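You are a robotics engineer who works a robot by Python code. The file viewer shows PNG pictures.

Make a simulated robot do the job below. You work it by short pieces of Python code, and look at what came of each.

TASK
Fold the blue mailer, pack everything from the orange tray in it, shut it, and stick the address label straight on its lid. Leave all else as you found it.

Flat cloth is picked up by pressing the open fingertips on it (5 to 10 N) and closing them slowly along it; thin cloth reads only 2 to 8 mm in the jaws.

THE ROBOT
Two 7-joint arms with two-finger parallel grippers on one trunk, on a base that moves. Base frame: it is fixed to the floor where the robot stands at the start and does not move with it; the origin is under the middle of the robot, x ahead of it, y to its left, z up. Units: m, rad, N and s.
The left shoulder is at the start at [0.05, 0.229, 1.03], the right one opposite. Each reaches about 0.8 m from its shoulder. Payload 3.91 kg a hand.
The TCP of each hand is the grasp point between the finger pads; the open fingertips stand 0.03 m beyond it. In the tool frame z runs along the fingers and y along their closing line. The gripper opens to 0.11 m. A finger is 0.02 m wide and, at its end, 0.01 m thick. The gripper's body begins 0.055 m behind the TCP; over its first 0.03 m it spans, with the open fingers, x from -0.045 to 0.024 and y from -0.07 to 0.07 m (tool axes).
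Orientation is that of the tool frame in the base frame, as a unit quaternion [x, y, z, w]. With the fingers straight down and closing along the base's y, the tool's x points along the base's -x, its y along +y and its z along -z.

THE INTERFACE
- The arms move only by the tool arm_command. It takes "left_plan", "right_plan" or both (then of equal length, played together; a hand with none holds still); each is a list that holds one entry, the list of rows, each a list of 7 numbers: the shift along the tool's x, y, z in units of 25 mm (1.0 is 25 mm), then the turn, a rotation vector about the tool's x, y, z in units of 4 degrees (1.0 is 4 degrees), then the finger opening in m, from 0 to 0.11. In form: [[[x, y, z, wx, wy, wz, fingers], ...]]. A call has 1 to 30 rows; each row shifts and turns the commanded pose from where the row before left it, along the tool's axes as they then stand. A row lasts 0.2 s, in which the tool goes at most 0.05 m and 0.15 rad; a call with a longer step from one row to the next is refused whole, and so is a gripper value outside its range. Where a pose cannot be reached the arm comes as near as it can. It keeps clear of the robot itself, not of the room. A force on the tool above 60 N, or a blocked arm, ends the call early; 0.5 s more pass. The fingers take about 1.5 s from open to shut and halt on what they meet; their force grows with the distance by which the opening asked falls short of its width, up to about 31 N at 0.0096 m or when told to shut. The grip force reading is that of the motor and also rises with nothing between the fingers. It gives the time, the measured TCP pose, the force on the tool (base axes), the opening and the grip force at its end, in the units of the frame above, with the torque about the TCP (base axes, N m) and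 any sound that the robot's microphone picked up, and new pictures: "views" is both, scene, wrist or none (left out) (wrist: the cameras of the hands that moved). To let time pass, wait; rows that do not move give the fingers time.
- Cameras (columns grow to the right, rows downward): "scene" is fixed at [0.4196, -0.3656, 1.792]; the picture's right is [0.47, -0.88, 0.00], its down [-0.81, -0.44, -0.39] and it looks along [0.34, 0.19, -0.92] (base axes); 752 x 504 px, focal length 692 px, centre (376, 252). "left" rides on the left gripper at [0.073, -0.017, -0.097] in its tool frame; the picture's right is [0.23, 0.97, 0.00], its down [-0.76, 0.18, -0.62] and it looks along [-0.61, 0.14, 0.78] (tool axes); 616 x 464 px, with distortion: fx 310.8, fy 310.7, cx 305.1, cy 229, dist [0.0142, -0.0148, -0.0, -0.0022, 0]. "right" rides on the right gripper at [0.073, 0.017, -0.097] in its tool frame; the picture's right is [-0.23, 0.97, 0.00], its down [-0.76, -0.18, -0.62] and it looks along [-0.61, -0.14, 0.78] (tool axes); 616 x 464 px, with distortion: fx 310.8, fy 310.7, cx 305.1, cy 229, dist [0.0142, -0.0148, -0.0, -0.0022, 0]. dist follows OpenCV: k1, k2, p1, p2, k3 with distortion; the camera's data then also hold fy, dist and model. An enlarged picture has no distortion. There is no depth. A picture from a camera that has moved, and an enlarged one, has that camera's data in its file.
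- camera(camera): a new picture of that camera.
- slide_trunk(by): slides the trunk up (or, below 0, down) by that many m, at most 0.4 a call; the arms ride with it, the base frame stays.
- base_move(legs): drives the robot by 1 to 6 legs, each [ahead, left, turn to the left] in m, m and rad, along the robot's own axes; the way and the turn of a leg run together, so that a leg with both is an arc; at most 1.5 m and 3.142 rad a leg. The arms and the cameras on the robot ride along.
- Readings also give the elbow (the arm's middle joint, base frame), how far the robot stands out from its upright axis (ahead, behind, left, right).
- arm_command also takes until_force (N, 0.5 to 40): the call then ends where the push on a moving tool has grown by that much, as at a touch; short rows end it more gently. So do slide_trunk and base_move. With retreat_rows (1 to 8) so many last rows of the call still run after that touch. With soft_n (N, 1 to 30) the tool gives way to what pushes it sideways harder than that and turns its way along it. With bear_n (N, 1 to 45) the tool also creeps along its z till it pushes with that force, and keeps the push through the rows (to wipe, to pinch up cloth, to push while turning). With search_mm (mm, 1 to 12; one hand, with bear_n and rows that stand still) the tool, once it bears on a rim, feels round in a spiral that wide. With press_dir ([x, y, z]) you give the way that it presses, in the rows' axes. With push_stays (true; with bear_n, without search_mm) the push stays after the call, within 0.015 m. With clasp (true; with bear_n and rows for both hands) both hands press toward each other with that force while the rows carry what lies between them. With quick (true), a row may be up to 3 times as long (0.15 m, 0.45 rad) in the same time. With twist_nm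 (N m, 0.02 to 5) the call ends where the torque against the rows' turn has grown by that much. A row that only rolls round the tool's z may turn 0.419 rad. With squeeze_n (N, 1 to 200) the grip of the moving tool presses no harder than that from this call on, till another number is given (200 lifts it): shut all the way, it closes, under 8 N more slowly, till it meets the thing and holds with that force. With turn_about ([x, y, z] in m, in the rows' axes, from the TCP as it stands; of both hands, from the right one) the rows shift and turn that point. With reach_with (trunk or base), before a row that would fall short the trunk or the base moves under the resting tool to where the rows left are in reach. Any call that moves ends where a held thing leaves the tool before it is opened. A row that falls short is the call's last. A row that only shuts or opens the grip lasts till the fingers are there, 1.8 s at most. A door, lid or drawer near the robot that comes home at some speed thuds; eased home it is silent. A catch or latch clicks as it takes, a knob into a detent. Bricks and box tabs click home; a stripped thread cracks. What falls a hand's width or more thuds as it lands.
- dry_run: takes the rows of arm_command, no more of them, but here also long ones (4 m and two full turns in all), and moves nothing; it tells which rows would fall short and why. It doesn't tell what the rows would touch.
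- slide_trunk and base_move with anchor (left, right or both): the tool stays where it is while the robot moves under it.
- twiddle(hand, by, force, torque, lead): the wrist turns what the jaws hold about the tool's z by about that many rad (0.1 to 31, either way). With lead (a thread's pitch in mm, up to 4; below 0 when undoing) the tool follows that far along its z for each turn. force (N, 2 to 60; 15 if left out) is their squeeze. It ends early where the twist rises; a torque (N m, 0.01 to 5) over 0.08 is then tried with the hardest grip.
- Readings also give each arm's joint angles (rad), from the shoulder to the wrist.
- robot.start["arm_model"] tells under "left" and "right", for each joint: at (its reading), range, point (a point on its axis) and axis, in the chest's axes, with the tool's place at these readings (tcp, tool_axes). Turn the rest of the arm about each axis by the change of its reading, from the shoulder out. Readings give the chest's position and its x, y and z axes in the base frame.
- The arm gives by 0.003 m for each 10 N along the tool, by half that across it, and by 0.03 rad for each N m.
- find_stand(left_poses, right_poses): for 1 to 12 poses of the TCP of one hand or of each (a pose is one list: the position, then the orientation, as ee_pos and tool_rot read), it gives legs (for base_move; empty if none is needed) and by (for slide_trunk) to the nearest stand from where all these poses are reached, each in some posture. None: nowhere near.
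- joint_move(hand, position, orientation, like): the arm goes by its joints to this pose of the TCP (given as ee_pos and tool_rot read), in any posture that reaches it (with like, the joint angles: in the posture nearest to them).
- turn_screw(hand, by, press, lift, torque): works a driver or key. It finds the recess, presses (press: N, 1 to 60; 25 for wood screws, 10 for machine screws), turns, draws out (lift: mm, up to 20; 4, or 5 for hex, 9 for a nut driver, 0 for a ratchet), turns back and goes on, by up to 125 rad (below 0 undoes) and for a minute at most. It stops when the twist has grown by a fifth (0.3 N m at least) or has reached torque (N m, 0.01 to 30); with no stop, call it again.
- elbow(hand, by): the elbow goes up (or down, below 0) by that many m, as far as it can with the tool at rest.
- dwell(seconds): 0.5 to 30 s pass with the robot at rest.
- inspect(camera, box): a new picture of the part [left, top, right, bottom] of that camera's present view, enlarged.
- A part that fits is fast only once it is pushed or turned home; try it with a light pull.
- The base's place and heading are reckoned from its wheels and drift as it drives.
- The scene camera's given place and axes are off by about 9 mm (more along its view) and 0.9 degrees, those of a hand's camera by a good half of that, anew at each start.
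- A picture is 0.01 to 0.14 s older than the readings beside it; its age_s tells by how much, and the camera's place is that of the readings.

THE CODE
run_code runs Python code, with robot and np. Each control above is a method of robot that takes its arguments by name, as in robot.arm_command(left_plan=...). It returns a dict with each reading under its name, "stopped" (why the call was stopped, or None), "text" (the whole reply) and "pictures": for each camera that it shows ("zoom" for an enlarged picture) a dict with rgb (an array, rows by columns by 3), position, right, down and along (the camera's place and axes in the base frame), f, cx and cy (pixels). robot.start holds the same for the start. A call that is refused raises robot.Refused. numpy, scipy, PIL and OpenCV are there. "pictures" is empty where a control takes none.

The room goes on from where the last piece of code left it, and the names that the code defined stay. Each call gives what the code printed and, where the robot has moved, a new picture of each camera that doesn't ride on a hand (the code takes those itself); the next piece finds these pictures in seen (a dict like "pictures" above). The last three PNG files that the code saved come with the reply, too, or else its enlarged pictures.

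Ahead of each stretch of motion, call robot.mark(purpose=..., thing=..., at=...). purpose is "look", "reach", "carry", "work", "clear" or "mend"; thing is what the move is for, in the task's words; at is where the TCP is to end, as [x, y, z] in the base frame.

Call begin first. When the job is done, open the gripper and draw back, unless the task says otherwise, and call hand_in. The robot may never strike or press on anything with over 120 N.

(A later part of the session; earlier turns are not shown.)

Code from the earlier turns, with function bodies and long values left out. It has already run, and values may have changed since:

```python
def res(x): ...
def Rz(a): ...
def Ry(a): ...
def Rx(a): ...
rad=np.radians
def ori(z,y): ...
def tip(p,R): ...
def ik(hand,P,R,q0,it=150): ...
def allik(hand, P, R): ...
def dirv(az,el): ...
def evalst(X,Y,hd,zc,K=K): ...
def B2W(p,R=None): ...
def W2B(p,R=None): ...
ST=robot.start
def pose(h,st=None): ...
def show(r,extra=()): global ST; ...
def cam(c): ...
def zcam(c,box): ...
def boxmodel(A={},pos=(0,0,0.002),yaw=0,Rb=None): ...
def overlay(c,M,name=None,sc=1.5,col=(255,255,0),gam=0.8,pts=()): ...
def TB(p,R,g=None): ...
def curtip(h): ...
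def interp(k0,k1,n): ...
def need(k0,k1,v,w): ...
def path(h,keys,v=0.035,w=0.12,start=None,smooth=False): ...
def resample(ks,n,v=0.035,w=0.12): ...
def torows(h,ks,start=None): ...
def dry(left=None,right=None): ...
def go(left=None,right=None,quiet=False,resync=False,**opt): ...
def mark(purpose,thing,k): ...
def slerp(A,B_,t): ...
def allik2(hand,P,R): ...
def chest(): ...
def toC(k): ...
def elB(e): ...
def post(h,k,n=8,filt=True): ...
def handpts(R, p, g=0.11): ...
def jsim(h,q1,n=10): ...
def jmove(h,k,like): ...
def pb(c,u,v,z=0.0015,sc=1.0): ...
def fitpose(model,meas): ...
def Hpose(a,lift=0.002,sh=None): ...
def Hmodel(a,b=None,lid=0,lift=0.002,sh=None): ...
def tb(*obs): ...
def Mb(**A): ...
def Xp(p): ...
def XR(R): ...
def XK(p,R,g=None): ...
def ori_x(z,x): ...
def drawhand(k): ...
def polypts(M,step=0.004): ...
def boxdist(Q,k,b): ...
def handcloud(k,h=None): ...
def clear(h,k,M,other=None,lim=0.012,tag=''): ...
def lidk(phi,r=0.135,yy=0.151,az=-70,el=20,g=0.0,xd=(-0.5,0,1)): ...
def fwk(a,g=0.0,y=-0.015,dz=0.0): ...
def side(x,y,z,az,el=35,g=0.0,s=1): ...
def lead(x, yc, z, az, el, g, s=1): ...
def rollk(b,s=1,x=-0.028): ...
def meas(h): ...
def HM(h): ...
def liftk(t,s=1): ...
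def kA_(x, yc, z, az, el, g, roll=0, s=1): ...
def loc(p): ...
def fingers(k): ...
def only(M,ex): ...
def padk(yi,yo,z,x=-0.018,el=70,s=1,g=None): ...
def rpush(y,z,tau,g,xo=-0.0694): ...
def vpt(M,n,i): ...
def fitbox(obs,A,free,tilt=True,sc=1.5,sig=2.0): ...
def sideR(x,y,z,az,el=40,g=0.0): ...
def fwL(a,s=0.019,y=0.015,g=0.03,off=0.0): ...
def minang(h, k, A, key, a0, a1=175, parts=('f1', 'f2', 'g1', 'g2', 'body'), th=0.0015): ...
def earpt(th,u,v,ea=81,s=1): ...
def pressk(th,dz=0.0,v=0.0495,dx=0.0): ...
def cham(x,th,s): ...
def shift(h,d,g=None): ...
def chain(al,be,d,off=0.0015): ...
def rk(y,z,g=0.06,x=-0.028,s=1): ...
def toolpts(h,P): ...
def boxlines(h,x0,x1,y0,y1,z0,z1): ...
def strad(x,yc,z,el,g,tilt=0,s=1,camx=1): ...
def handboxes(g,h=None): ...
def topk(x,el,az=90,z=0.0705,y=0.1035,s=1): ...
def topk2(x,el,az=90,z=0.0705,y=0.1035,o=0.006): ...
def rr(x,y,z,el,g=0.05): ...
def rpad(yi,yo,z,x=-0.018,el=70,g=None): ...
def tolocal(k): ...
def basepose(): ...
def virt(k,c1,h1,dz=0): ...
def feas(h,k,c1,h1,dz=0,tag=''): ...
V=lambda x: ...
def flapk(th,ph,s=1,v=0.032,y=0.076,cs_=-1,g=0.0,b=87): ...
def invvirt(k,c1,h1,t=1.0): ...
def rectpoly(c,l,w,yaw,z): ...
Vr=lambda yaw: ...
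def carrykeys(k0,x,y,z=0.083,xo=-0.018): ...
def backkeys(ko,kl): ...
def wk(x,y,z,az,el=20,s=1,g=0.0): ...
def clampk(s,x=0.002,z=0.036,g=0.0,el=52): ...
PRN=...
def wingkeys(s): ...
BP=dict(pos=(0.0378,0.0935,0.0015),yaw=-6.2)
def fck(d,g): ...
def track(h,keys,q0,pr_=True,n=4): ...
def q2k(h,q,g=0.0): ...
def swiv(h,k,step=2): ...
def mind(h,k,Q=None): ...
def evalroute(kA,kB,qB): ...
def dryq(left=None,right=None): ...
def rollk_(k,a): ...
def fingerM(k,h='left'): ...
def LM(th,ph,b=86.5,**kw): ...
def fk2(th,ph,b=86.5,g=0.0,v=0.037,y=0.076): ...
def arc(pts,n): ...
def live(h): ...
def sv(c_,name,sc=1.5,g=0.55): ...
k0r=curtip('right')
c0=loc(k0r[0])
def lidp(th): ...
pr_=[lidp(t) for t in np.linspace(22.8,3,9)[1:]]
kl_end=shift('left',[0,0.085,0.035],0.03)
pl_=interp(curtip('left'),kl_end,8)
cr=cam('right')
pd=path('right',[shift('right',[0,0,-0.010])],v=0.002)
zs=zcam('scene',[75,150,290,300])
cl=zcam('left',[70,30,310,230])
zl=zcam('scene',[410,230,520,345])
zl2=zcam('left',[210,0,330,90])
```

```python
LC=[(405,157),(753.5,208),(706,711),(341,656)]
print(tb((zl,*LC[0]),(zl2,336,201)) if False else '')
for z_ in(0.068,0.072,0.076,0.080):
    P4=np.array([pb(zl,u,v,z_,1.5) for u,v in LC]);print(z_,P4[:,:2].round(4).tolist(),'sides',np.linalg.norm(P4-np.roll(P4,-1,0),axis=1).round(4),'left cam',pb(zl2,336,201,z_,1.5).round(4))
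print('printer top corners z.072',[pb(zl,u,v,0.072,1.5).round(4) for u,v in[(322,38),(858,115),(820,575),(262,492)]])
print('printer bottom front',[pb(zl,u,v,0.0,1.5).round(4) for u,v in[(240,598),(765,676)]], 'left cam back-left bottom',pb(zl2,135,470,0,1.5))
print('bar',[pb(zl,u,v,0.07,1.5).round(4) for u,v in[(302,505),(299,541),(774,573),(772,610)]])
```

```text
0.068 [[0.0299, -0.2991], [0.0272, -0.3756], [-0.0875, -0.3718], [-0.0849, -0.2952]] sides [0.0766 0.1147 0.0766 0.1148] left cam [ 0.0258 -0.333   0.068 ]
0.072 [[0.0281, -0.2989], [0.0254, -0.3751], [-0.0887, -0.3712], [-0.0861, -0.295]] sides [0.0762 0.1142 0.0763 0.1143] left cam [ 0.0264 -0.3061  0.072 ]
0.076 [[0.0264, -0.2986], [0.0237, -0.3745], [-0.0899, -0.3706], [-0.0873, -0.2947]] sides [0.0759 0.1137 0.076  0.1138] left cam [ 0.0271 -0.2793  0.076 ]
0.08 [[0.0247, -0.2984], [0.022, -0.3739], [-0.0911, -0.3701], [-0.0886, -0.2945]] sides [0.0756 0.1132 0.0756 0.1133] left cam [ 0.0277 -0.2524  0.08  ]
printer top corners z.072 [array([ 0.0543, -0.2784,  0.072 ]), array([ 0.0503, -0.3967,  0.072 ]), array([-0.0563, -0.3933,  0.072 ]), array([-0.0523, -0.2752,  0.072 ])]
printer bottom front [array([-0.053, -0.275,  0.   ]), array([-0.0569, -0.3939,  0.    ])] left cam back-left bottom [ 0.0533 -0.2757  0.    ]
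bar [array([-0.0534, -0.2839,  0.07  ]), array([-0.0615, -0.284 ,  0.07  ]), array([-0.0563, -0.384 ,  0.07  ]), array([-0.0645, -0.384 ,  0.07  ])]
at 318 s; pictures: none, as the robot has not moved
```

```python
cl=cam('left');sv(cl,'l0.png',1.5,0.8)
LY=-1.96;LF=np.array([-0.0874,-0.3331,0.0725])
def labk(d,g,dz=0.0,el=0):  # d: tip's depth beyond the label's front edge
    return (LF+d*dirv(LY,0)+[0,0,dz],ori_x(dirv(LY,el),[0,-1,0]),g)
for nm,k in [('pre',labk(-0.03,0.03)),('grasp',labk(0.015,0.0)),('place',XK([-0.035,-0.015,0.082],ori_x(dirv(0,9),[0,-1,0]),0))]:
    print(nm);post('right',k,10)
print(ST['right_joint angles'], W2B(np.array(ST['right_elbow'])))
c_,Rc_=chest();print('shoulder',W2B(c_+Rc_@np.array([0.05,-0.229,0])))
for z_ in(-0.05,0,0.05,0.1): print(z_,[pb(cl,u,v,z_,1.5).round(3) for u,v in[(568,128),(648,228)]])
```

```text
pre
   m0.13 [-0.5   0.41  0.38  1.78  2.32 -0.58  2.87] elbowB [-0.57 -0.15  0.13] err 0.000
   m0.52 [-0.61  1.03 -0.11  1.78 -2.34 -0.58  1.63] elbowB [-0.58 -0.29  0.25] err 0.000
   m0.11 [ 2.86  1.81  2.45  1.78 -1.88 -0.86  1.37] elbowB [-0.53 -0.35  0.3 ] err 0.000
   m0.29 [-0.13 -0.11  0.88  1.78 -1.56  1.19  0.04] elbowB [-0.44 -0.04  0.08] err 0.000
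   m0.16 [ 0.08 -0.24  1.12  1.78 -1.75  1.44  0.02] elbowB [-0.37 -0.03  0.09] err 0.000
   m0.59 [-0.39  0.19  0.55  1.78 -1.18  0.79 -0.06] elbowB [-0.54 -0.1   0.1 ] err 0.000
   m0.07 [ 0.48 -0.33  1.57  1.78 -2.08  1.83 -0.12] elbowB [-0.26 -0.04  0.12] err 0.000
   m0.58 [-0.58  0.64  0.21  1.78 -0.25  0.45 -0.7 ] elbowB [-0.59 -0.2   0.17] err 0.000
   m0.54 [-0.61  1.03 -0.11  1.78  0.8   0.58 -1.52] elbowB [-0.58 -0.29  0.25] err 0.000
   m0.11 [ 2.86  1.81  2.45  1.78  1.26  0.86 -1.77] elbowB [-0.53 -0.35  0.3 ] err 0.000
grasp
   m0.06 [-0.36  0.42  0.29  1.72  2.23 -0.52  2.94] elbowB [-0.54 -0.16  0.12] err 0.000
   m0.21 [-0.42  0.88 -0.1   1.72 -2.65 -0.41  1.85] elbowB [-0.56 -0.27  0.2 ] err 0.000
   m0.79 [-0.1   1.24 -0.74  1.72 -1.89 -0.72  1.37] elbowB [-0.51 -0.34  0.28] err 0.000
   m0.22 [ 1.21  1.25 -2.35  1.72 -1.51 -1.12  1.3 ] elbowB [-0.43 -0.37  0.34] err 0.000
   m0.47 [-0.19  0.07  0.6   1.72 -1.43  0.9   0.04] elbowB [-0.47 -0.08  0.08] err 0.000
   m0.12 [ 0.23 -0.29  1.15  1.72 -1.89  1.45 -0.02] elbowB [-0.32 -0.03  0.1 ] err 0.000
   m0.79 [-0.36  0.42  0.29  1.72 -0.91  0.52 -0.2 ] elbowB [-0.54 -0.16  0.12] err 0.000
   m0.05 [ 0.71 -0.35  1.73  1.72 -2.32  1.87 -0.26] elbowB [-0.21 -0.05  0.16] err 0.000
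   m0.75 [-0.4   0.96 -0.18  1.72  0.7   0.45 -1.45] elbowB [-0.55 -0.29  0.21] err 0.000
   m0.79 [ 0.1   1.29 -1.    1.72  1.34  0.8  -1.81] elbowB [-0.5  -0.35  0.29] err 0.000
place
   m0.54 [-0.08  0.14 -1.05  1.92 -1.2  -0.88 -0.38] elbowB [-0.44 -0.09  0.08] err 0.000
   m0.60 [ 0.08  0.21 -1.2   1.92 -1.13 -1.04 -0.3 ] elbowB [-0.41 -0.12  0.08] err 0.000
   m0.60 [ 0.25  0.26 -1.36  1.92 -1.05 -1.2  -0.21] elbowB [-0.37 -0.15  0.1 ] err 0.000
   m0.60 [ 0.42  0.28 -1.54  1.92 -0.96 -1.34 -0.11] elbowB [-0.33 -0.17  0.11] err 0.000
   m0.46 [ 0.68  0.26 -1.79  1.92 -0.81 -1.55  0.05] elbowB [-0.26 -0.19  0.15] err 0.000
   m0.24 [ 1.    0.13 -2.11  1.92 -0.55 -1.76  0.32] elbowB [-0.19 -0.18  0.21] err 0.000
   m0.11 [ 1.26 -0.07 -2.36  1.92 -0.23 -1.9   0.66] elbowB [-0.13 -0.13  0.28] err 0.000
   m0.28 [-0.15  0.1  -0.98  1.92  1.91  0.8   2.72] elbowB [-0.46 -0.07  0.08] err 0.000
   m0.37 [-0.28 -0.01 -0.85  1.92  1.86  0.64  2.64] elbowB [-0.48 -0.03  0.09] err 0.000
   m0.28 [-0.4  -0.13 -0.73  1.92  1.82  0.47  2.55] elbowB [-0.5   0.02  0.1 ] err 0.000
   m0.19 [ 1.    0.13 -2.11  1.92  2.59  1.76 -2.82] elbowB [-0.19 -0.18  0.21] err 0.000
[1.829, 0.209, -2.412, 1.733, -0.356, 0.281, 1.716] [-0.1538 -0.2162  0.4522]
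shoulder [-0.4195 -0.0681  0.3895]
-0.05 [array([-0.701, -1.334, -0.05 ]), array([-0.665, -0.538, -0.05 ])]
0 [array([-0.538, -0.953,  0.   ]), array([-0.51 , -0.331,  0.   ])]
0.05 [array([-0.376, -0.572,  0.05 ]), array([-0.355, -0.124,  0.05 ])]
0.1 [array([-0.213, -0.19 ,  0.1  ]), array([-0.2  ,  0.084,  0.1  ])]
at 318 s; pictures: l0.png
```

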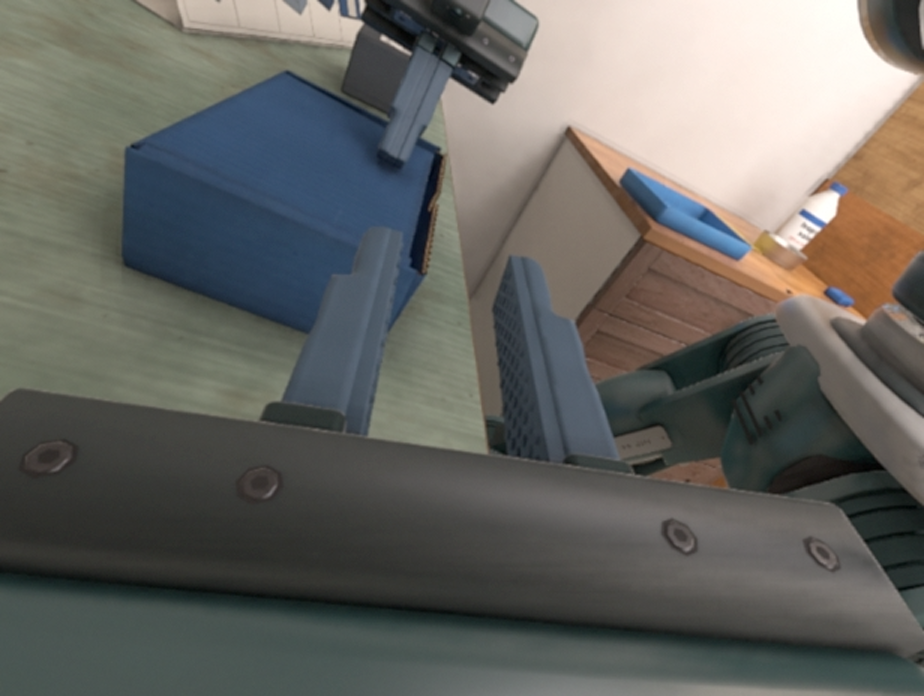

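```python
def fakecam(tipB,R,base):
    P,RR=B2W(np.array(tipB)-0.03*R[:,2],R);o=dict(base)
    k_=meas('left');P0,R0=B2W(k_[0]-0.03*k_[1][:,2],k_[1]);T=RR@R0.T
    o['position']=P+T@(base['position']-P0)
    for n in('right','down','along'):o[n]=T@base[n]
    return o
c33=fakecam([-0.0049,0.1726,0.0992],flapk(33,99)[1],cl)
c23=fakecam([-0.0084,0.2032,0.0819],flapk(23,100.5)[1],cl)
c23b=fakecam([-0.0086,0.1739,0.0789],flapk(23,100.5)[1],cl)
c58=fakecam([0.018,0.172,0.149],flapk(58,98)[1],cl)
print('near',tb((cl,647,228,1.5),(c33,678,324,1.6),(c23,684,243,1.5),(c23b,695,252,1.5)))
print('far',tb((cl,569,127,1.5),(c33,597,173,1.6),(c23,587,123,1.5),(c23b,591,127,1.5),(c58,512,228,1.6)))
print('blue tray top corners',tb((cl,629,169,1.5),(c33,663,240,1.6),(c23,659,167,1.5),(c23b,668,174,1.5)),tb((cl,751,245,1.5),(c33,778,352,1.6),(c23,799,257,1.5),(c23b,812,266,1.5)))
```

```text
near (array([-0.3734, -0.1479,  0.0361]), 0.0072)
far (array([-0.4042, -0.6373,  0.0409]), 0.0045)
blue tray top corners (array([-0.4111, -0.3418,  0.0683]), 0.0037) (array([-0.6012, -0.2078,  0.0709]), 0.005)
at 318 s; pictures: none, as the robot has not moved
```

```python
M7=LM(-1.5,90);M7={n:v for n,v in M7.items() if not n.startswith('slot')}
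MP={'prn_top':np.array([[0.0543,-0.2784,0.072],[0.0503,-0.3967,0.072],[-0.0563,-0.3933,0.072],[-0.0523,-0.2752,0.072]]),
    'prn_front':np.array([[-0.0563,-0.3933,0.072],[-0.0523,-0.2752,0.072],[-0.0523,-0.2752,0],[-0.0563,-0.3933,0]]),
    'prn_left':np.array([[0.0543,-0.2784,0.072],[-0.0523,-0.2752,0.072],[-0.0523,-0.2752,0],[0.0543,-0.2784,0]]),
    'bar':np.array([[-0.0534,-0.2839,0.07],[-0.0615,-0.284,0.07],[-0.0645,-0.384,0.07],[-0.0563,-0.384,0.07]]),
    'label':np.array([[0.028,-0.2989,0.0725],[0.0254,-0.3751,0.0725],[-0.0887,-0.3712,0.0725],[-0.0861,-0.295,0.0725]])}
kpre=labk(0.010,0.03);kpre=(kpre[0]+np.array([0.002,0.07,0]),kpre[1],0.03)
kup=shift('right',[-0.004,-0.012,0.04],0.0)
kmid=(np.array([-0.055,-0.13,0.105]),slerp(kup[1],kpre[1],0.6) if True else None,0.025)
pl1=path('right',[kup,kmid,kpre],smooth=True,v=0.035,w=0.13);print(len(pl1),dryq(right=pl1+[labk(0.015,0.03)]))
for i,k in enumerate(pl1+[labk(0.015,0.03)]): clear('right',k,{**M7,**MP},lim=0.02,tag=str(i)+str(k[0].round(3)))
kplace=XK([-0.035,-0.015,0.082],ori_x(dirv(0,9),[0,-1,0]),0)
_=track('right',[curtip('right')]+pl1+[labk(0.015,0.03),labk(0.015,0,0.03),(kplace[0]+[0,0,0.02],kplace[1],0),kplace],ST['right_joint angles'])
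```

```text
13 every row is in reach
0[-0.001  0.065  0.097] bench 91 | 
1[-0.009  0.036  0.104] bench 97 | 
2[-0.017  0.008  0.106] bench 97 | 
3[-0.024 -0.019  0.107] bench 96 | 
4[-0.032 -0.046  0.106] bench 93 | 
5[-0.039 -0.073  0.105] bench 90 | 
6[-0.046 -0.101  0.103] bench 86 | 
7[-0.052 -0.128  0.101] bench 82 | 
8[-0.058 -0.155  0.097] bench 76 | 
9[-0.063 -0.182  0.092] bench 69 | 
10[-0.067 -0.209  0.086] bench 62 | 
11[-0.071 -0.236  0.079] bench 52 | 
12[-0.075 -0.263  0.072] bench 42 | 
13[-0.072 -0.334  0.072] bench 42 | f1-prn_front 18, f1-bar 16, f1-label 15, f2-bar 20, f2-label 15, g1-label 17, g2-label 17
[-0.031 -0.016  0.068] [ 1.83  0.21 -2.41  1.73 -0.35  0.28  1.72] m0.16 err0.000 elbow [-0.15 -0.22  0.45]
[-0.035 -0.033  0.097] [ 1.93  0.26 -2.43  1.83 -0.36  0.26  1.73] m0.13 err0.000 elbow [-0.17 -0.23  0.48]
[-0.04  -0.062  0.104] [ 2.03  0.3  -2.53  1.97 -0.4   0.08  1.72] m0.04 err0.000 elbow [-0.19 -0.24  0.51]
[-0.045 -0.091  0.106] [ 1.86  0.6  -2.3   2.09 -1.96  0.32  3.  ] m0.00 err0.000 elbow [-0.23 -0.31  0.45]
[-0.05  -0.119  0.107] [ 1.64  0.82 -2.08  2.19 -2.23  0.52  3.  ] m0.00 err0.000 elbow [-0.28 -0.35  0.4 ]
[-0.054 -0.147  0.106] [ 1.47  0.97 -1.95  2.26 -2.46  0.61  3.  ] m0.00 err0.000 elbow [-0.32 -0.36  0.36]
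[-0.058 -0.174  0.105] [ 1.28  1.09 -1.82  2.32 -2.68  0.63  3.  ] m0.00 err0.000 elbow [-0.37 -0.37  0.34]
[-0.062 -0.202  0.103] [ 0.89  1.19 -1.48  2.34 -2.86  0.63  2.92] m0.00 err0.000 elbow [-0.42 -0.37  0.31]
[-0.065 -0.23   0.101] [ 0.08  1.12 -0.67  2.34 -2.86  0.6   2.56] m0.00 err0.000 elbow [-0.49 -0.33  0.24]
[-0.068 -0.257  0.097] [-0.28  0.96 -0.31  2.3  -2.86  0.49  2.3 ] m0.00 err0.000 elbow [-0.53 -0.29  0.21]
[-0.07  -0.285  0.092] [-0.43  0.85 -0.16  2.24 -2.86  0.32  2.12] m0.00 err0.000 elbow [-0.56 -0.26  0.19]
[-0.072 -0.312  0.086] [-0.5   0.76 -0.08  2.14 -2.86  0.13  2.  ] m0.00 err0.000 elbow [-0.58 -0.24  0.18]
[-0.073 -0.34   0.079] [-0.52  0.71 -0.05  2.03 -2.86 -0.07  1.91] m0.00 err0.000 elbow [-0.58 -0.22  0.17]
[-0.074 -0.367  0.072] [-0.5   0.67 -0.04  1.89 -2.86 -0.27  1.85] m0.00 err0.000 elbow [-0.58 -0.21  0.17]
[-0.063 -0.437  0.072] [-0.42  0.83 -0.05  1.72 -2.81 -0.39  1.98] m0.05 err0.000 elbow [-0.56 -0.26  0.19]
[-0.063 -0.437  0.102] [-0.48  0.86  0.03  1.82 -2.78 -0.32  1.99] m0.08 err0.000 elbow [-0.57 -0.26  0.2 ]
[-0.035 -0.015  0.102] [-0.66 -0.4  -0.49  1.98 -2.86  0.05  0.7 ] m0.00 err0.026 elbow [-0.52  0.11  0.16]
[-0.035 -0.015  0.082] [-0.64 -0.4  -0.47  1.92 -2.86  0.01  0.71] m0.00 err0.020 elbow [-0.52  0.11  0.15]
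at 318 s; pictures: scene
```

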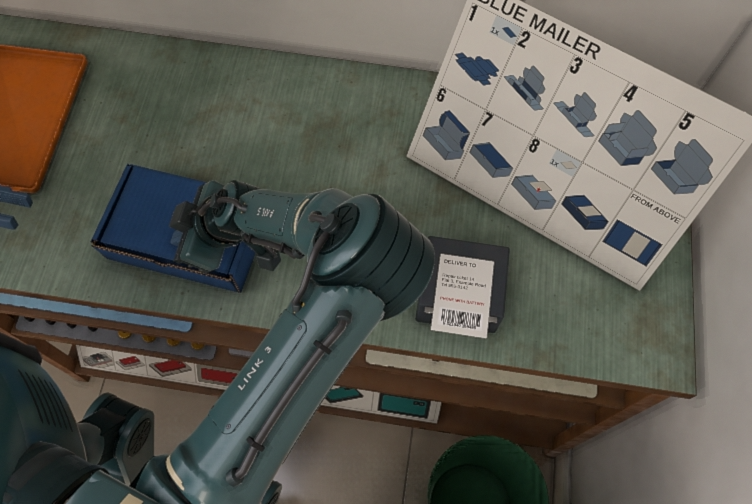

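```python
def swivn(h,k,step=1):
    P,R=toC(k);o=allik2(h,P,R)
    o=[a for a in o if a[2][1]<-0.1 and a[1][5]<0 and a[1][2]<0];o.sort(key=lambda a:a[1][0])
    for a in o[::step]: print('   m%.2f'%a[0],a[1].round(2),'elbowB',elB(a[2]).round(2))
for nm,k in [('pre',kpre),('grasp',labk(0.015,0.0)),('place',kplace)]:
    print(nm);swivn('right',k,2)
```

```text
pre
   m0.26 [-0.49  0.73 -0.09  1.89 -2.6  -0.3   1.63] elbowB [-0.58 -0.23  0.18]
   m0.62 [-0.45  0.9  -0.25  1.89 -2.15 -0.42  1.27] elbowB [-0.57 -0.27  0.2 ]
   m0.62 [-0.35  1.05 -0.46  1.89 -1.89 -0.57  1.12] elbowB [-0.55 -0.3   0.23]
   m0.62 [-0.13  1.19 -0.79  1.89 -1.72 -0.74  1.05] elbowB [-0.52 -0.33  0.26]
   m0.62 [ 0.32  1.27 -1.33  1.89 -1.59 -0.91  1.03] elbowB [-0.48 -0.35  0.29]
   m0.57 [ 0.87  1.26 -1.99  1.89 -1.47 -1.09  1.04] elbowB [-0.44 -0.37  0.31]
   m0.10 [ 1.25  1.15 -2.47  1.89 -1.36 -1.26  1.07] elbowB [-0.4  -0.37  0.33]
grasp
   m0.21 [-0.42  0.88 -0.1   1.72 -2.65 -0.41  1.85] elbowB [-0.56 -0.27  0.2 ]
   m0.60 [-0.37  1.03 -0.28  1.72 -2.26 -0.51  1.57] elbowB [-0.55 -0.3   0.23]
   m0.79 [-0.23  1.18 -0.54  1.72 -2.   -0.65  1.41] elbowB [-0.53 -0.33  0.26]
   m0.79 [ 0.1   1.29 -1.    1.72 -1.8  -0.8   1.33] elbowB [-0.5  -0.35  0.29]
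   m0.79 [ 0.7   1.33 -1.71  1.72 -1.65 -0.96  1.3 ] elbowB [-0.46 -0.37  0.32]
   m0.22 [ 1.21  1.25 -2.35  1.72 -1.51 -1.12  1.3 ] elbowB [-0.43 -0.37  0.34]
place
   m0.08 [-0.56 -0.33 -0.58  1.92 -1.32 -0.21 -0.79] elbowB [-0.51  0.08  0.13]
   m0.21 [-0.46 -0.19 -0.68  1.92 -1.34 -0.38 -0.64] elbowB [-0.51  0.04  0.11]
   m0.34 [-0.34 -0.06 -0.79  1.92 -1.31 -0.55 -0.55] elbowB [-0.49 -0.01  0.09]
   m0.45 [-0.22  0.05 -0.91  1.92 -1.26 -0.72 -0.46] elbowB [-0.47 -0.05  0.08]
   m0.54 [-0.08  0.14 -1.05  1.92 -1.2  -0.88 -0.38] elbowB [-0.44 -0.09  0.08]
   m0.60 [ 0.08  0.21 -1.2   1.92 -1.13 -1.04 -0.3 ] elbowB [-0.41 -0.12  0.08]
   m0.60 [ 0.25  0.26 -1.36  1.92 -1.05 -1.2  -0.21] elbowB [-0.37 -0.15  0.1 ]
   m0.60 [ 0.42  0.28 -1.54  1.92 -0.96 -1.34 -0.11] elbowB [-0.33 -0.17  0.11]
   m0.53 [ 0.59  0.27 -1.71  1.92 -0.86 -1.48 -0.  ] elbowB [-0.28 -0.19  0.14]
   m0.40 [ 0.76  0.24 -1.88  1.92 -0.75 -1.61  0.12] elbowB [-0.24 -0.19  0.16]
   m0.29 [ 0.92  0.17 -2.03  1.92 -0.62 -1.72  0.25] elbowB [-0.21 -0.18  0.2 ]
   m0.20 [ 1.07  0.09 -2.18  1.92 -0.47 -1.81  0.4 ] elbowB [-0.17 -0.17  0.23]
   m0.13 [ 1.2  -0.02 -2.3   1.92 -0.31 -1.87  0.57] elbowB [-0.15 -0.15  0.27]
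   m0.09 [ 1.32 -0.14 -2.42  1.92 -0.14 -1.91  0.75] elbowB [-0.13 -0.12  0.3 ]
   m0.04 [ 1.43 -0.27 -2.52  1.92  0.04 -1.92  0.93] elbowB [-0.11 -0.08  0.33]
at 318 s; pictures: none, as the robot has not moved
```

```python
q0=np.array(ST['right_joint angles'])
qup=track('right',[curtip('right'),kup],q0,False)[-1]
qpre=track('right',[kpre],[0.95,1.24,-2.1,1.89,-1.45,-1.12,1.04],False)[-1];print(qup.round(2),qpre.round(2))
J=[q2k('right',qup+(qpre-qup)*t,0.03) for t in np.linspace(0,1,13)]
for k in J: print(k[0].round(3),k[1][:,2].round(2),k[1][:,0].round(2))
# same orientations, straighter tip line
tp=[kup[0]+(kpre[0]-kup[0])*t+np.array([-0.025,0,0.02])*np.sin(np.pi*t) for t in np.linspace(0,1,13)]
J2=[(p,k[1],0.03*min(1,i/6)) for i,(p,k) in enumerate(zip(tp,J))]
pl1=path('right',J2[::3],smooth=True,v=0.035,w=0.13);print(len(pl1))
kgr=labk(0.015,0.03)
cary=[labk(0.012,0,0.025),(np.array([-0.06,-0.15,0.115]),slerp(kgr[1],kplace[1],0.5),0),(kplace[0]+[0,0,0.02],kplace[1],0),kplace]
print(dryq(right=pl1+[kgr]+cary))
_=track('right',[curtip('right')]+pl1+[kgr]+cary,q0)
```

```text
[ 1.94  0.26 -2.41  1.81 -0.34  0.32  1.74] [ 0.96  1.24 -2.1   1.89 -1.45 -1.12  1.04]
[-0.     0.07   0.108] [ 0.12  0.6  -0.79] [-0.05 -0.79 -0.61]
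[0.017 0.058 0.097] [ 0.23  0.63 -0.74] [ 0.01 -0.77 -0.64]
[0.032 0.042 0.087] [ 0.35  0.63 -0.69] [ 0.07 -0.75 -0.66]
[0.044 0.021 0.078] [ 0.47  0.62 -0.63] [ 0.11 -0.75 -0.65]
[ 0.053 -0.004  0.07 ] [ 0.58  0.59 -0.57] [ 0.15 -0.76 -0.63]
[ 0.056 -0.033  0.062] [ 0.68  0.53 -0.5 ] [ 0.17 -0.78 -0.6 ]
[ 0.055 -0.065  0.056] [ 0.77  0.46 -0.44] [ 0.18 -0.82 -0.55]
[ 0.047 -0.1    0.052] [ 0.85  0.38 -0.37] [ 0.17 -0.86 -0.48]
[ 0.033 -0.135  0.05 ] [ 0.91  0.29 -0.3 ] [ 0.15 -0.9  -0.41]
[ 0.014 -0.171  0.05 ] [ 0.95  0.2  -0.23] [ 0.12 -0.94 -0.32]
[-0.011 -0.205  0.054] [ 0.98  0.11 -0.15] [ 0.07 -0.97 -0.22]
[-0.042 -0.236  0.061] [ 1.    0.03 -0.08] [ 0.02 -0.99 -0.11]
[-0.075 -0.263  0.073] [ 1.   -0.03  0.  ] [-0.03 -1.    0.  ]
14
every row is in reach
[-0.031 -0.016  0.068] [ 1.83  0.21 -2.41  1.73 -0.35  0.28  1.72] m0.16 err0.000 elbow [-0.15 -0.22  0.45]
[-0.035 -0.03   0.099] [ 1.92  0.27 -2.41  1.82 -0.35  0.28  1.73] m0.15 err0.000 elbow [-0.17 -0.23  0.48]
[-0.045 -0.059  0.109] [ 1.96  0.4  -2.45  1.97 -0.41  0.14  1.66] m0.11 err0.000 elbow [-0.2  -0.27  0.48]
[-0.053 -0.086  0.111] [ 1.95  0.55 -2.49  2.08 -0.49 -0.    1.58] m0.07 err0.000 elbow [-0.23 -0.3   0.48]
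[-0.061 -0.114  0.112] [ 1.93  0.69 -2.54  2.16 -0.58 -0.13  1.49] m0.03 err0.000 elbow [-0.26 -0.33  0.46]
[-0.067 -0.141  0.112] [ 1.9   0.83 -2.57  2.22 -0.65 -0.23  1.38] m0.00 err0.000 elbow [-0.3  -0.35  0.44]
[-0.073 -0.168  0.111] [ 1.84  0.98 -2.57  2.26 -0.74 -0.31  1.27] m0.00 err0.000 elbow [-0.34 -0.37  0.42]
[-0.077 -0.194  0.109] [ 1.76  1.11 -2.56  2.28 -0.88 -0.38  1.23] m0.01 err0.000 elbow [-0.37 -0.37  0.4 ]
[-0.079 -0.22   0.106] [ 1.68  1.2  -2.55  2.27 -1.03 -0.47  1.22] m0.02 err0.000 elbow [-0.4  -0.38  0.39]
[-0.081 -0.245  0.102] [ 1.61  1.24 -2.54  2.25 -1.15 -0.59  1.21] m0.02 err0.000 elbow [-0.41 -0.38  0.38]
[-0.081 -0.27   0.098] [ 1.55  1.26 -2.55  2.2  -1.24 -0.72  1.2 ] m0.02 err0.000 elbow [-0.42 -0.38  0.37]
[-0.08  -0.295  0.092] [ 1.48  1.25 -2.55  2.15 -1.3  -0.86  1.17] m0.02 err0.000 elbow [-0.42 -0.38  0.36]
[-0.078 -0.319  0.086] [ 1.41  1.22 -2.54  2.08 -1.33 -1.    1.14] m0.03 err0.000 elbow [-0.41 -0.38  0.35]
[-0.076 -0.343  0.079] [ 1.34  1.18 -2.52  1.99 -1.35 -1.14  1.1 ] m0.04 err0.000 elbow [-0.4  -0.37  0.34]
[-0.074 -0.367  0.072] [ 1.27  1.14 -2.5   1.89 -1.36 -1.27  1.07] m0.07 err0.000 elbow [-0.39 -0.37  0.33]
[-0.063 -0.437  0.072] [ 1.34  1.2  -2.52  1.72 -1.46 -1.19  1.31] m0.04 err0.000 elbow [-0.41 -0.38  0.35]
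[-0.066 -0.437  0.098] [ 1.43  1.3  -2.54  1.81 -1.49 -1.11  1.29] m0.03 err0.000 elbow [-0.43 -0.38  0.36]
[-0.071 -0.253  0.115] [ 1.25  0.98 -2.4   2.24 -1.01 -1.39  0.61] m0.17 err0.000 elbow [-0.34 -0.36  0.32]
[-0.035 -0.015  0.102] [ 0.97  0.17 -2.03  1.98 -0.58 -1.75  0.23] m0.25 err0.000 elbow [-0.2  -0.19  0.21]
[-0.035 -0.015  0.082] [ 0.94  0.16 -2.05  1.92 -0.6  -1.73  0.27] m0.28 err0.000 elbow [-0.2  -0.18  0.2 ]
at 318 s; pictures: scene
```

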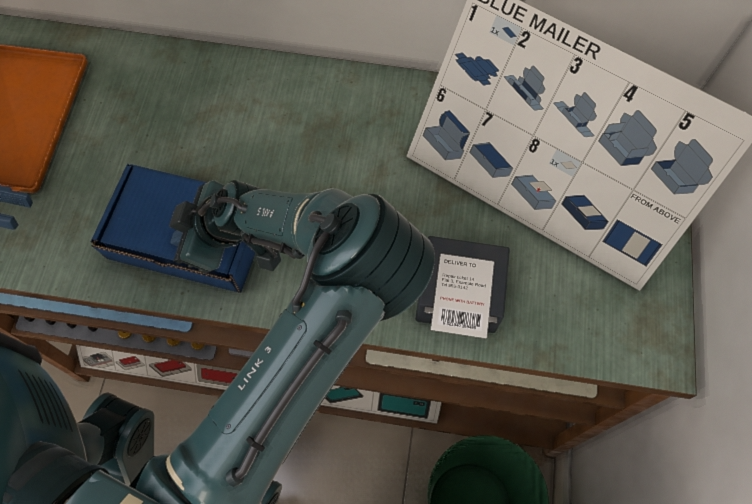

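```python
for i,k in enumerate(pl1): clear('right',k,{**M7,**MP},lim=0.02,tag=str(i)+str(k[0].round(3)))
mark('reach','address label',kgr)
r=go(right=pl1[:9])
print(ST['right_joint angles'],W2B(np.array(ST['right_elbow'])))
eb=W2B(np.array(ST['right_elbow']))
if eb[2]>0.3 and ST['right_joint angles'][5]<0:
    r=go(right=pl1[9:]);print(ST['right_joint angles'],W2B(np.array(ST['right_elbow'])))
zs=zcam('scene',[75,150,290,300]);sv(zs,'s1.png')
cl=zcam('left',[70,0,390,240]);sv(cl,'l0.png')
cr=cam('right');overlay(cr,MP,'r0.png',sc=1.6,gam=0.7)
```

```text
0[-0.001  0.068  0.099] bench 93 | 
1[-0.013  0.04   0.109] bench 102 | 
2[-0.024  0.014  0.111] bench 101 | 
3[-0.035 -0.013  0.112] bench 100 | 
4[-0.044 -0.039  0.112] bench 97 | 
5[-0.053 -0.065  0.111] bench 93 | 
6[-0.06  -0.091  0.109] bench 88 | 
7[-0.065 -0.117  0.106] bench 83 | 
8[-0.069 -0.142  0.102] bench 78 | 
9[-0.072 -0.166  0.098] bench 73 | 
10[-0.074 -0.191  0.092] bench 66 | 
11[-0.075 -0.215  0.086] bench 58 | 
12[-0.075 -0.239  0.079] bench 50 | 
13[-0.075 -0.263  0.072] bench 42 | 
t 320.3 stopped: None
  left tipB [0.0015 0.2868 0.1146] z [-0.11 -0.99 -0.  ] y [-0.97  0.1   0.22] F_B [ 0.8  0.2 -0.1] T_B [0.01 0.03 0.03] w 0.0305 gf 0.0
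  right tipB [-0.0687 -0.1427  0.0992] z [ 0.88  0.32 -0.34] y [-0.44  0.32 -0.84] F_B [ 1.1 -0.4 -1. ] T_B [-0.03  0.03  0.01] w 0.0304 gf 0.1
  | right joints allow a turn about the tool's z of: [1.92, -4.189]
  lag right [ 0.0002 -0.001  -0.0031] 0.004
[1.292, 1.326, -2.178, 2.231, -1.133, -0.475, 1.127] [-0.4401 -0.375   0.3519]
t 321.8 stopped: None
  left tipB [0.0014 0.2869 0.1145] z [-0.11 -0.99 -0.  ] y [-0.97  0.1   0.22] F_B [-0.1  1.2 -0.2] T_B [-0.05  0.02  0.  ] w 0.0305 gf 0.1
  right tipB [-0.0746 -0.262   0.0702] z [ 1.   -0.03 -0.  ] y [-0.  0. -1.] F_B [ 0.3 -0.6  0.7] T_B [-0.03 -0.03  0.01] w 0.0304 gf 0.1
  | right joints allow a turn about the tool's z of: [1.92, -4.014]
  lag right [ 0.0008  0.0015 -0.0022] 0.003
[0.953, 1.237, -2.093, 1.887, -1.456, -1.117, 1.049] [-0.4305 -0.3687  0.3135]
at 322 s; pictures: scene, s1.png, l0.png, r0.png
```

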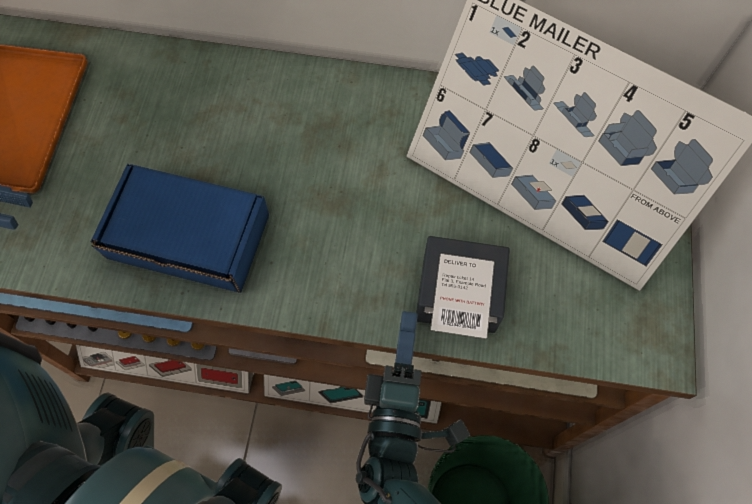

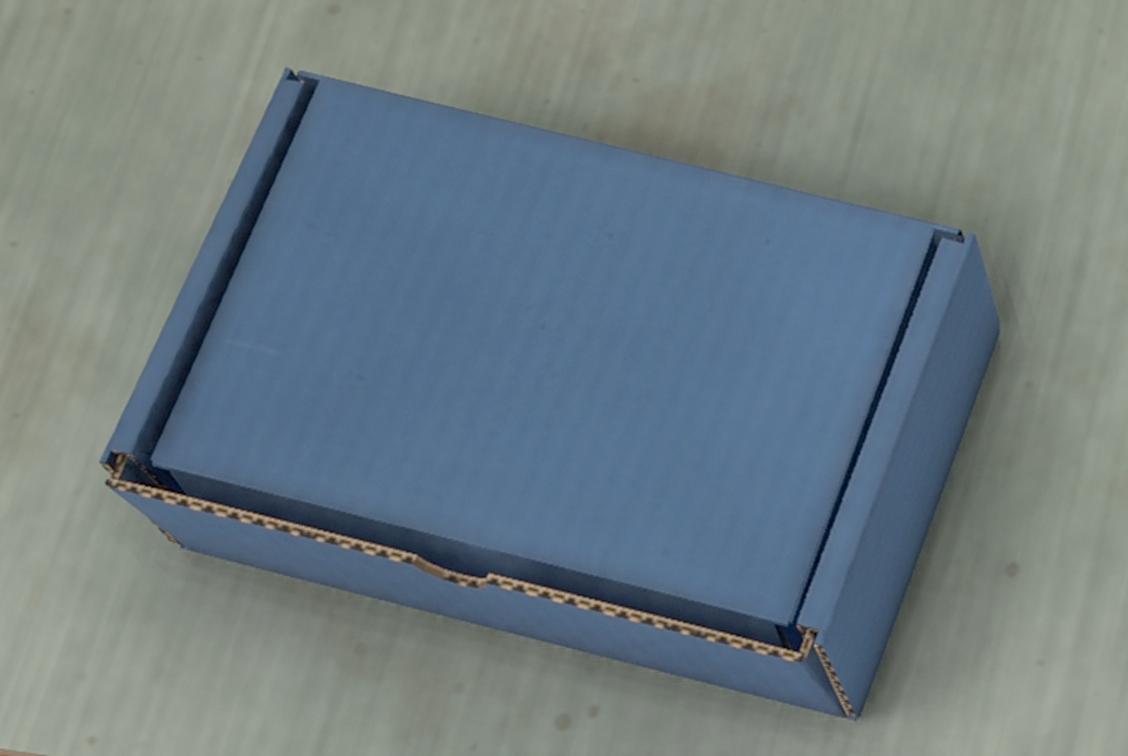

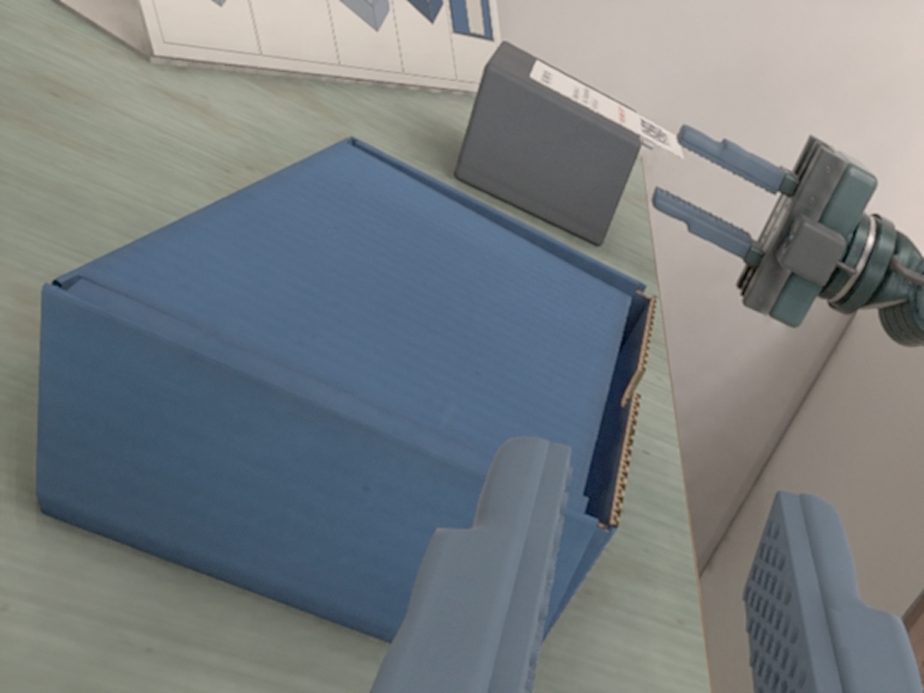

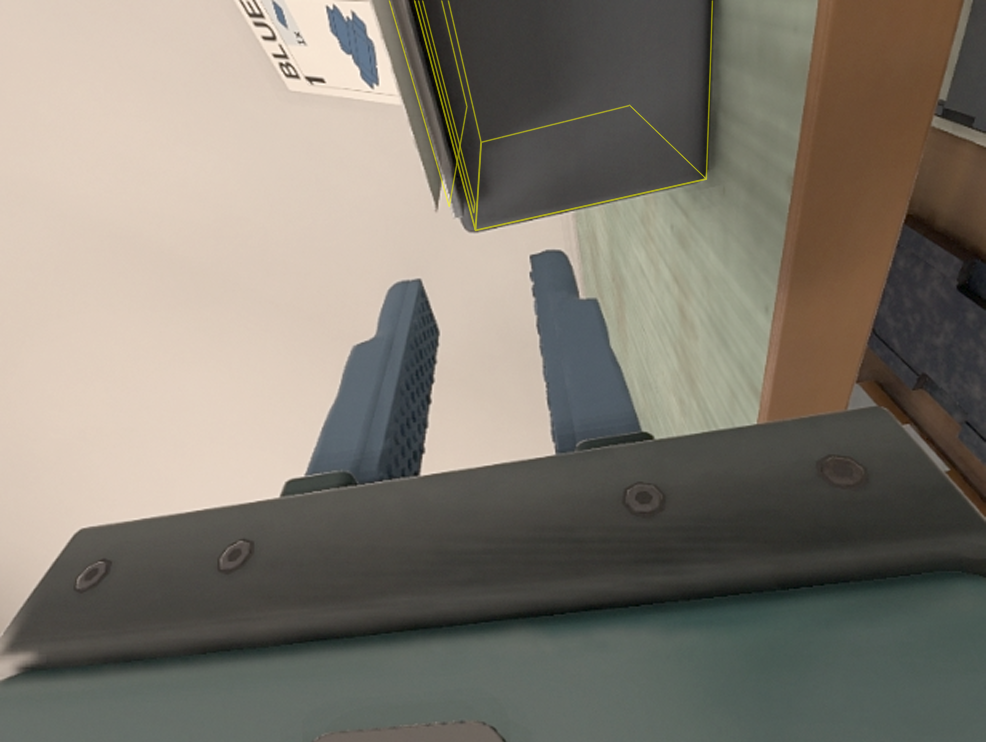

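```python
km=meas('right')
zr=zcam('right',[210,60,400,230]);overlay(zr,{**fingerM(km,'right'),'label':MP['label'],'bar':MP['bar']},'r0.png',sc=1.6,gam=0.6)
zl=zcam('scene',[385,235,515,380]);overlay(zl,{**fingerM(km,'right'),'label':MP['label']},'lab.png',sc=1.6,gam=0.7)
zl2=zcam('left',[235,10,345,90]);overlay(zl2,{**fingerM(km,'right'),'label':MP['label']},'lab2.png',sc=1.6,gam=0.7)
```

```text
at 322 s; pictures: r0.png, lab.png, lab2.png
```

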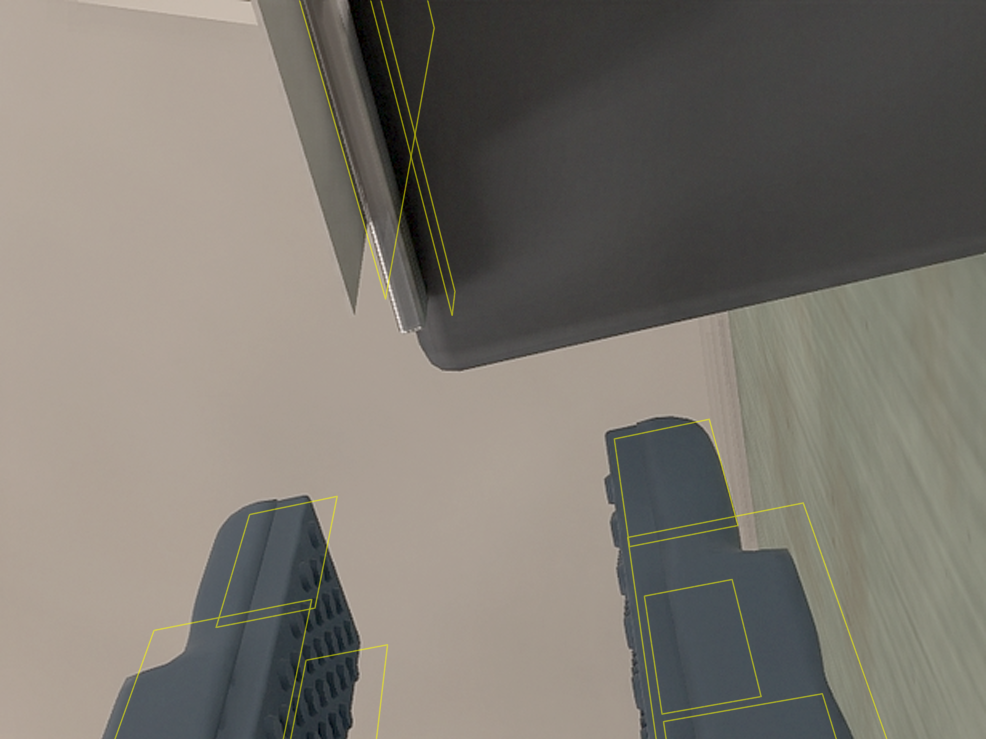

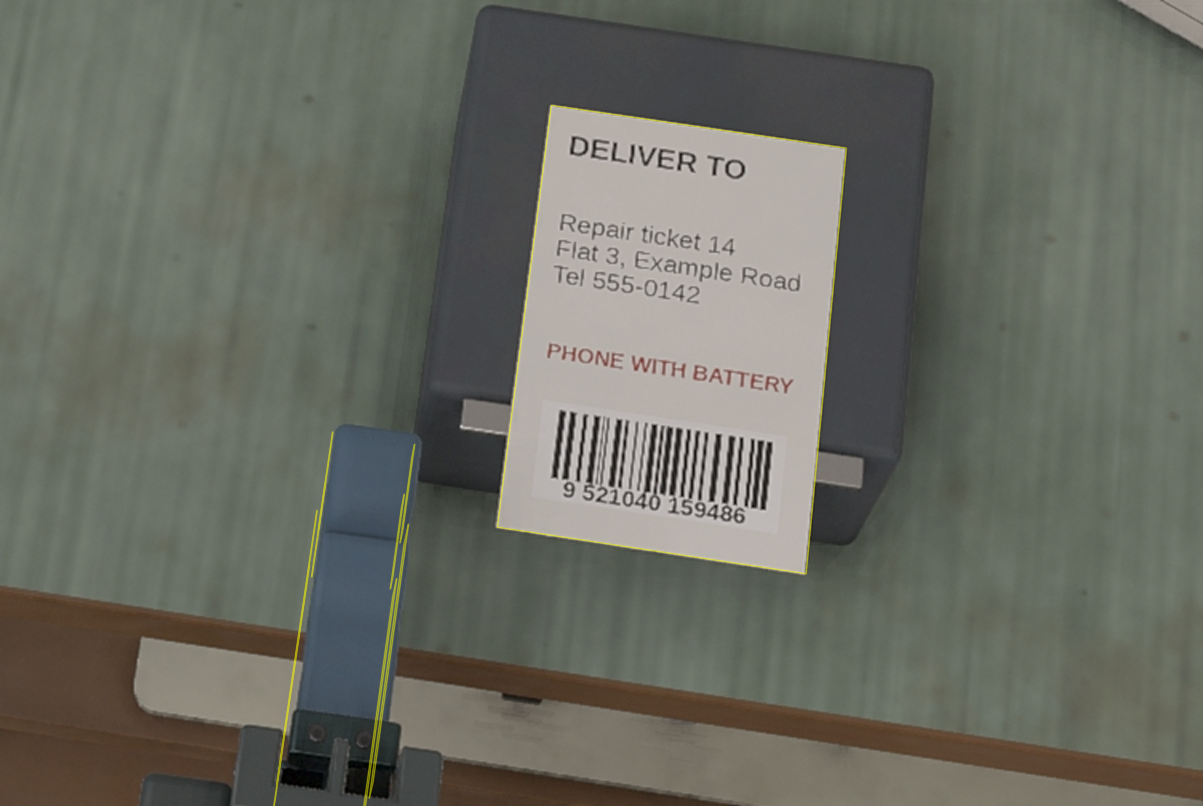

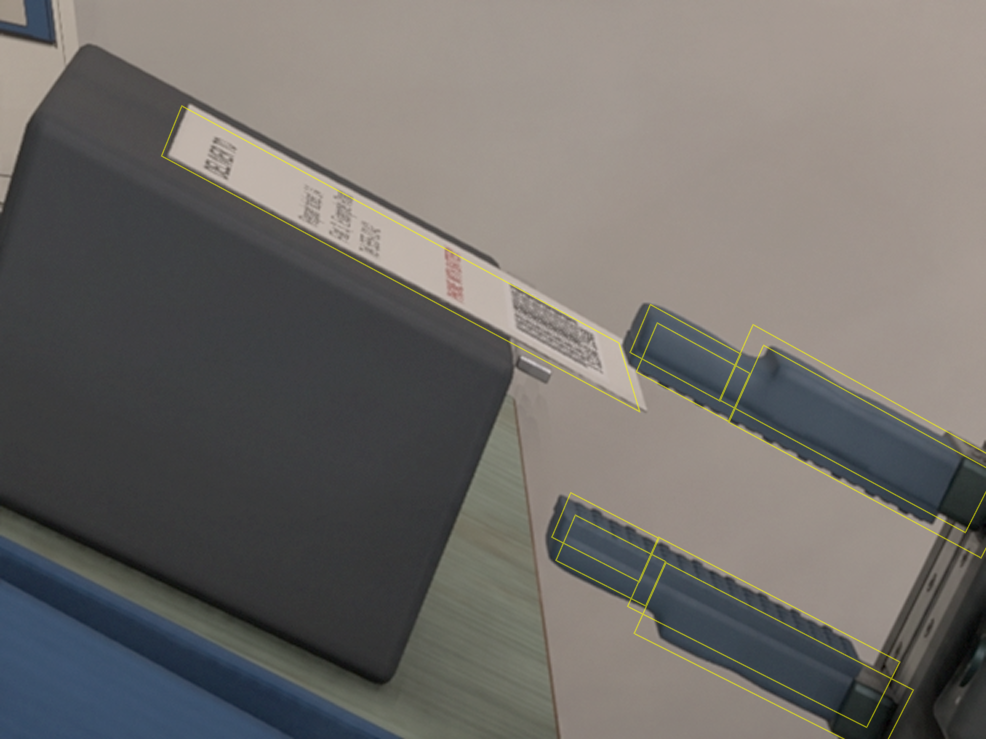

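```python
kgr=labk(0.0155,0.022,0.0033)
pg=path('right',[kgr],v=0.025)
r=go(right=pg,until_force=5)
km=meas('right');print(km[0],ST['right_joint angles'],W2B(np.array(ST['right_elbow'])))
zr=zcam('right',[210,60,400,260]);overlay(zr,{**fingerM(km,'right'),'label':MP['label']},'r0.png',sc=1.6,gam=0.6)
zl=zcam('scene',[400,235,530,380]);overlay(zl,{'label':MP['label']},'lab.png',sc=1.6,gam=0.7)
zl2=zcam('left',[265,20,345,80]);overlay(zl2,{**fingerM(km,'right'),'label':MP['label']},'lab2.png',sc=1.6,gam=0.7)
```

```text
t 325.0 stopped: None
  left tipB [0.0015 0.2867 0.1145] z [-0.11 -0.99 -0.  ] y [-0.97  0.1   0.22] F_B [-0.3 -1.3  0.5] T_B [0.03 0.03 0.01] w 0.0305 gf 0.0
  right tipB [-0.0705 -0.3331  0.0752] z [ 1.   -0.03 -0.  ] y [-0.  0. -1.] F_B [-0.3 -0.5 -0.6] T_B [-0.02  0.02 -0.01] w 0.0222 gf 0.0
  | right joints allow a turn about the tool's z of: [1.571, -4.189]
[-0.0705 -0.3331  0.0752] [1.03, 1.293, -2.11, 1.719, -1.573, -1.045, 1.304] [-0.443  -0.372   0.3288]
at 325 s; pictures: scene, r0.png, lab.png, lab2.png
```

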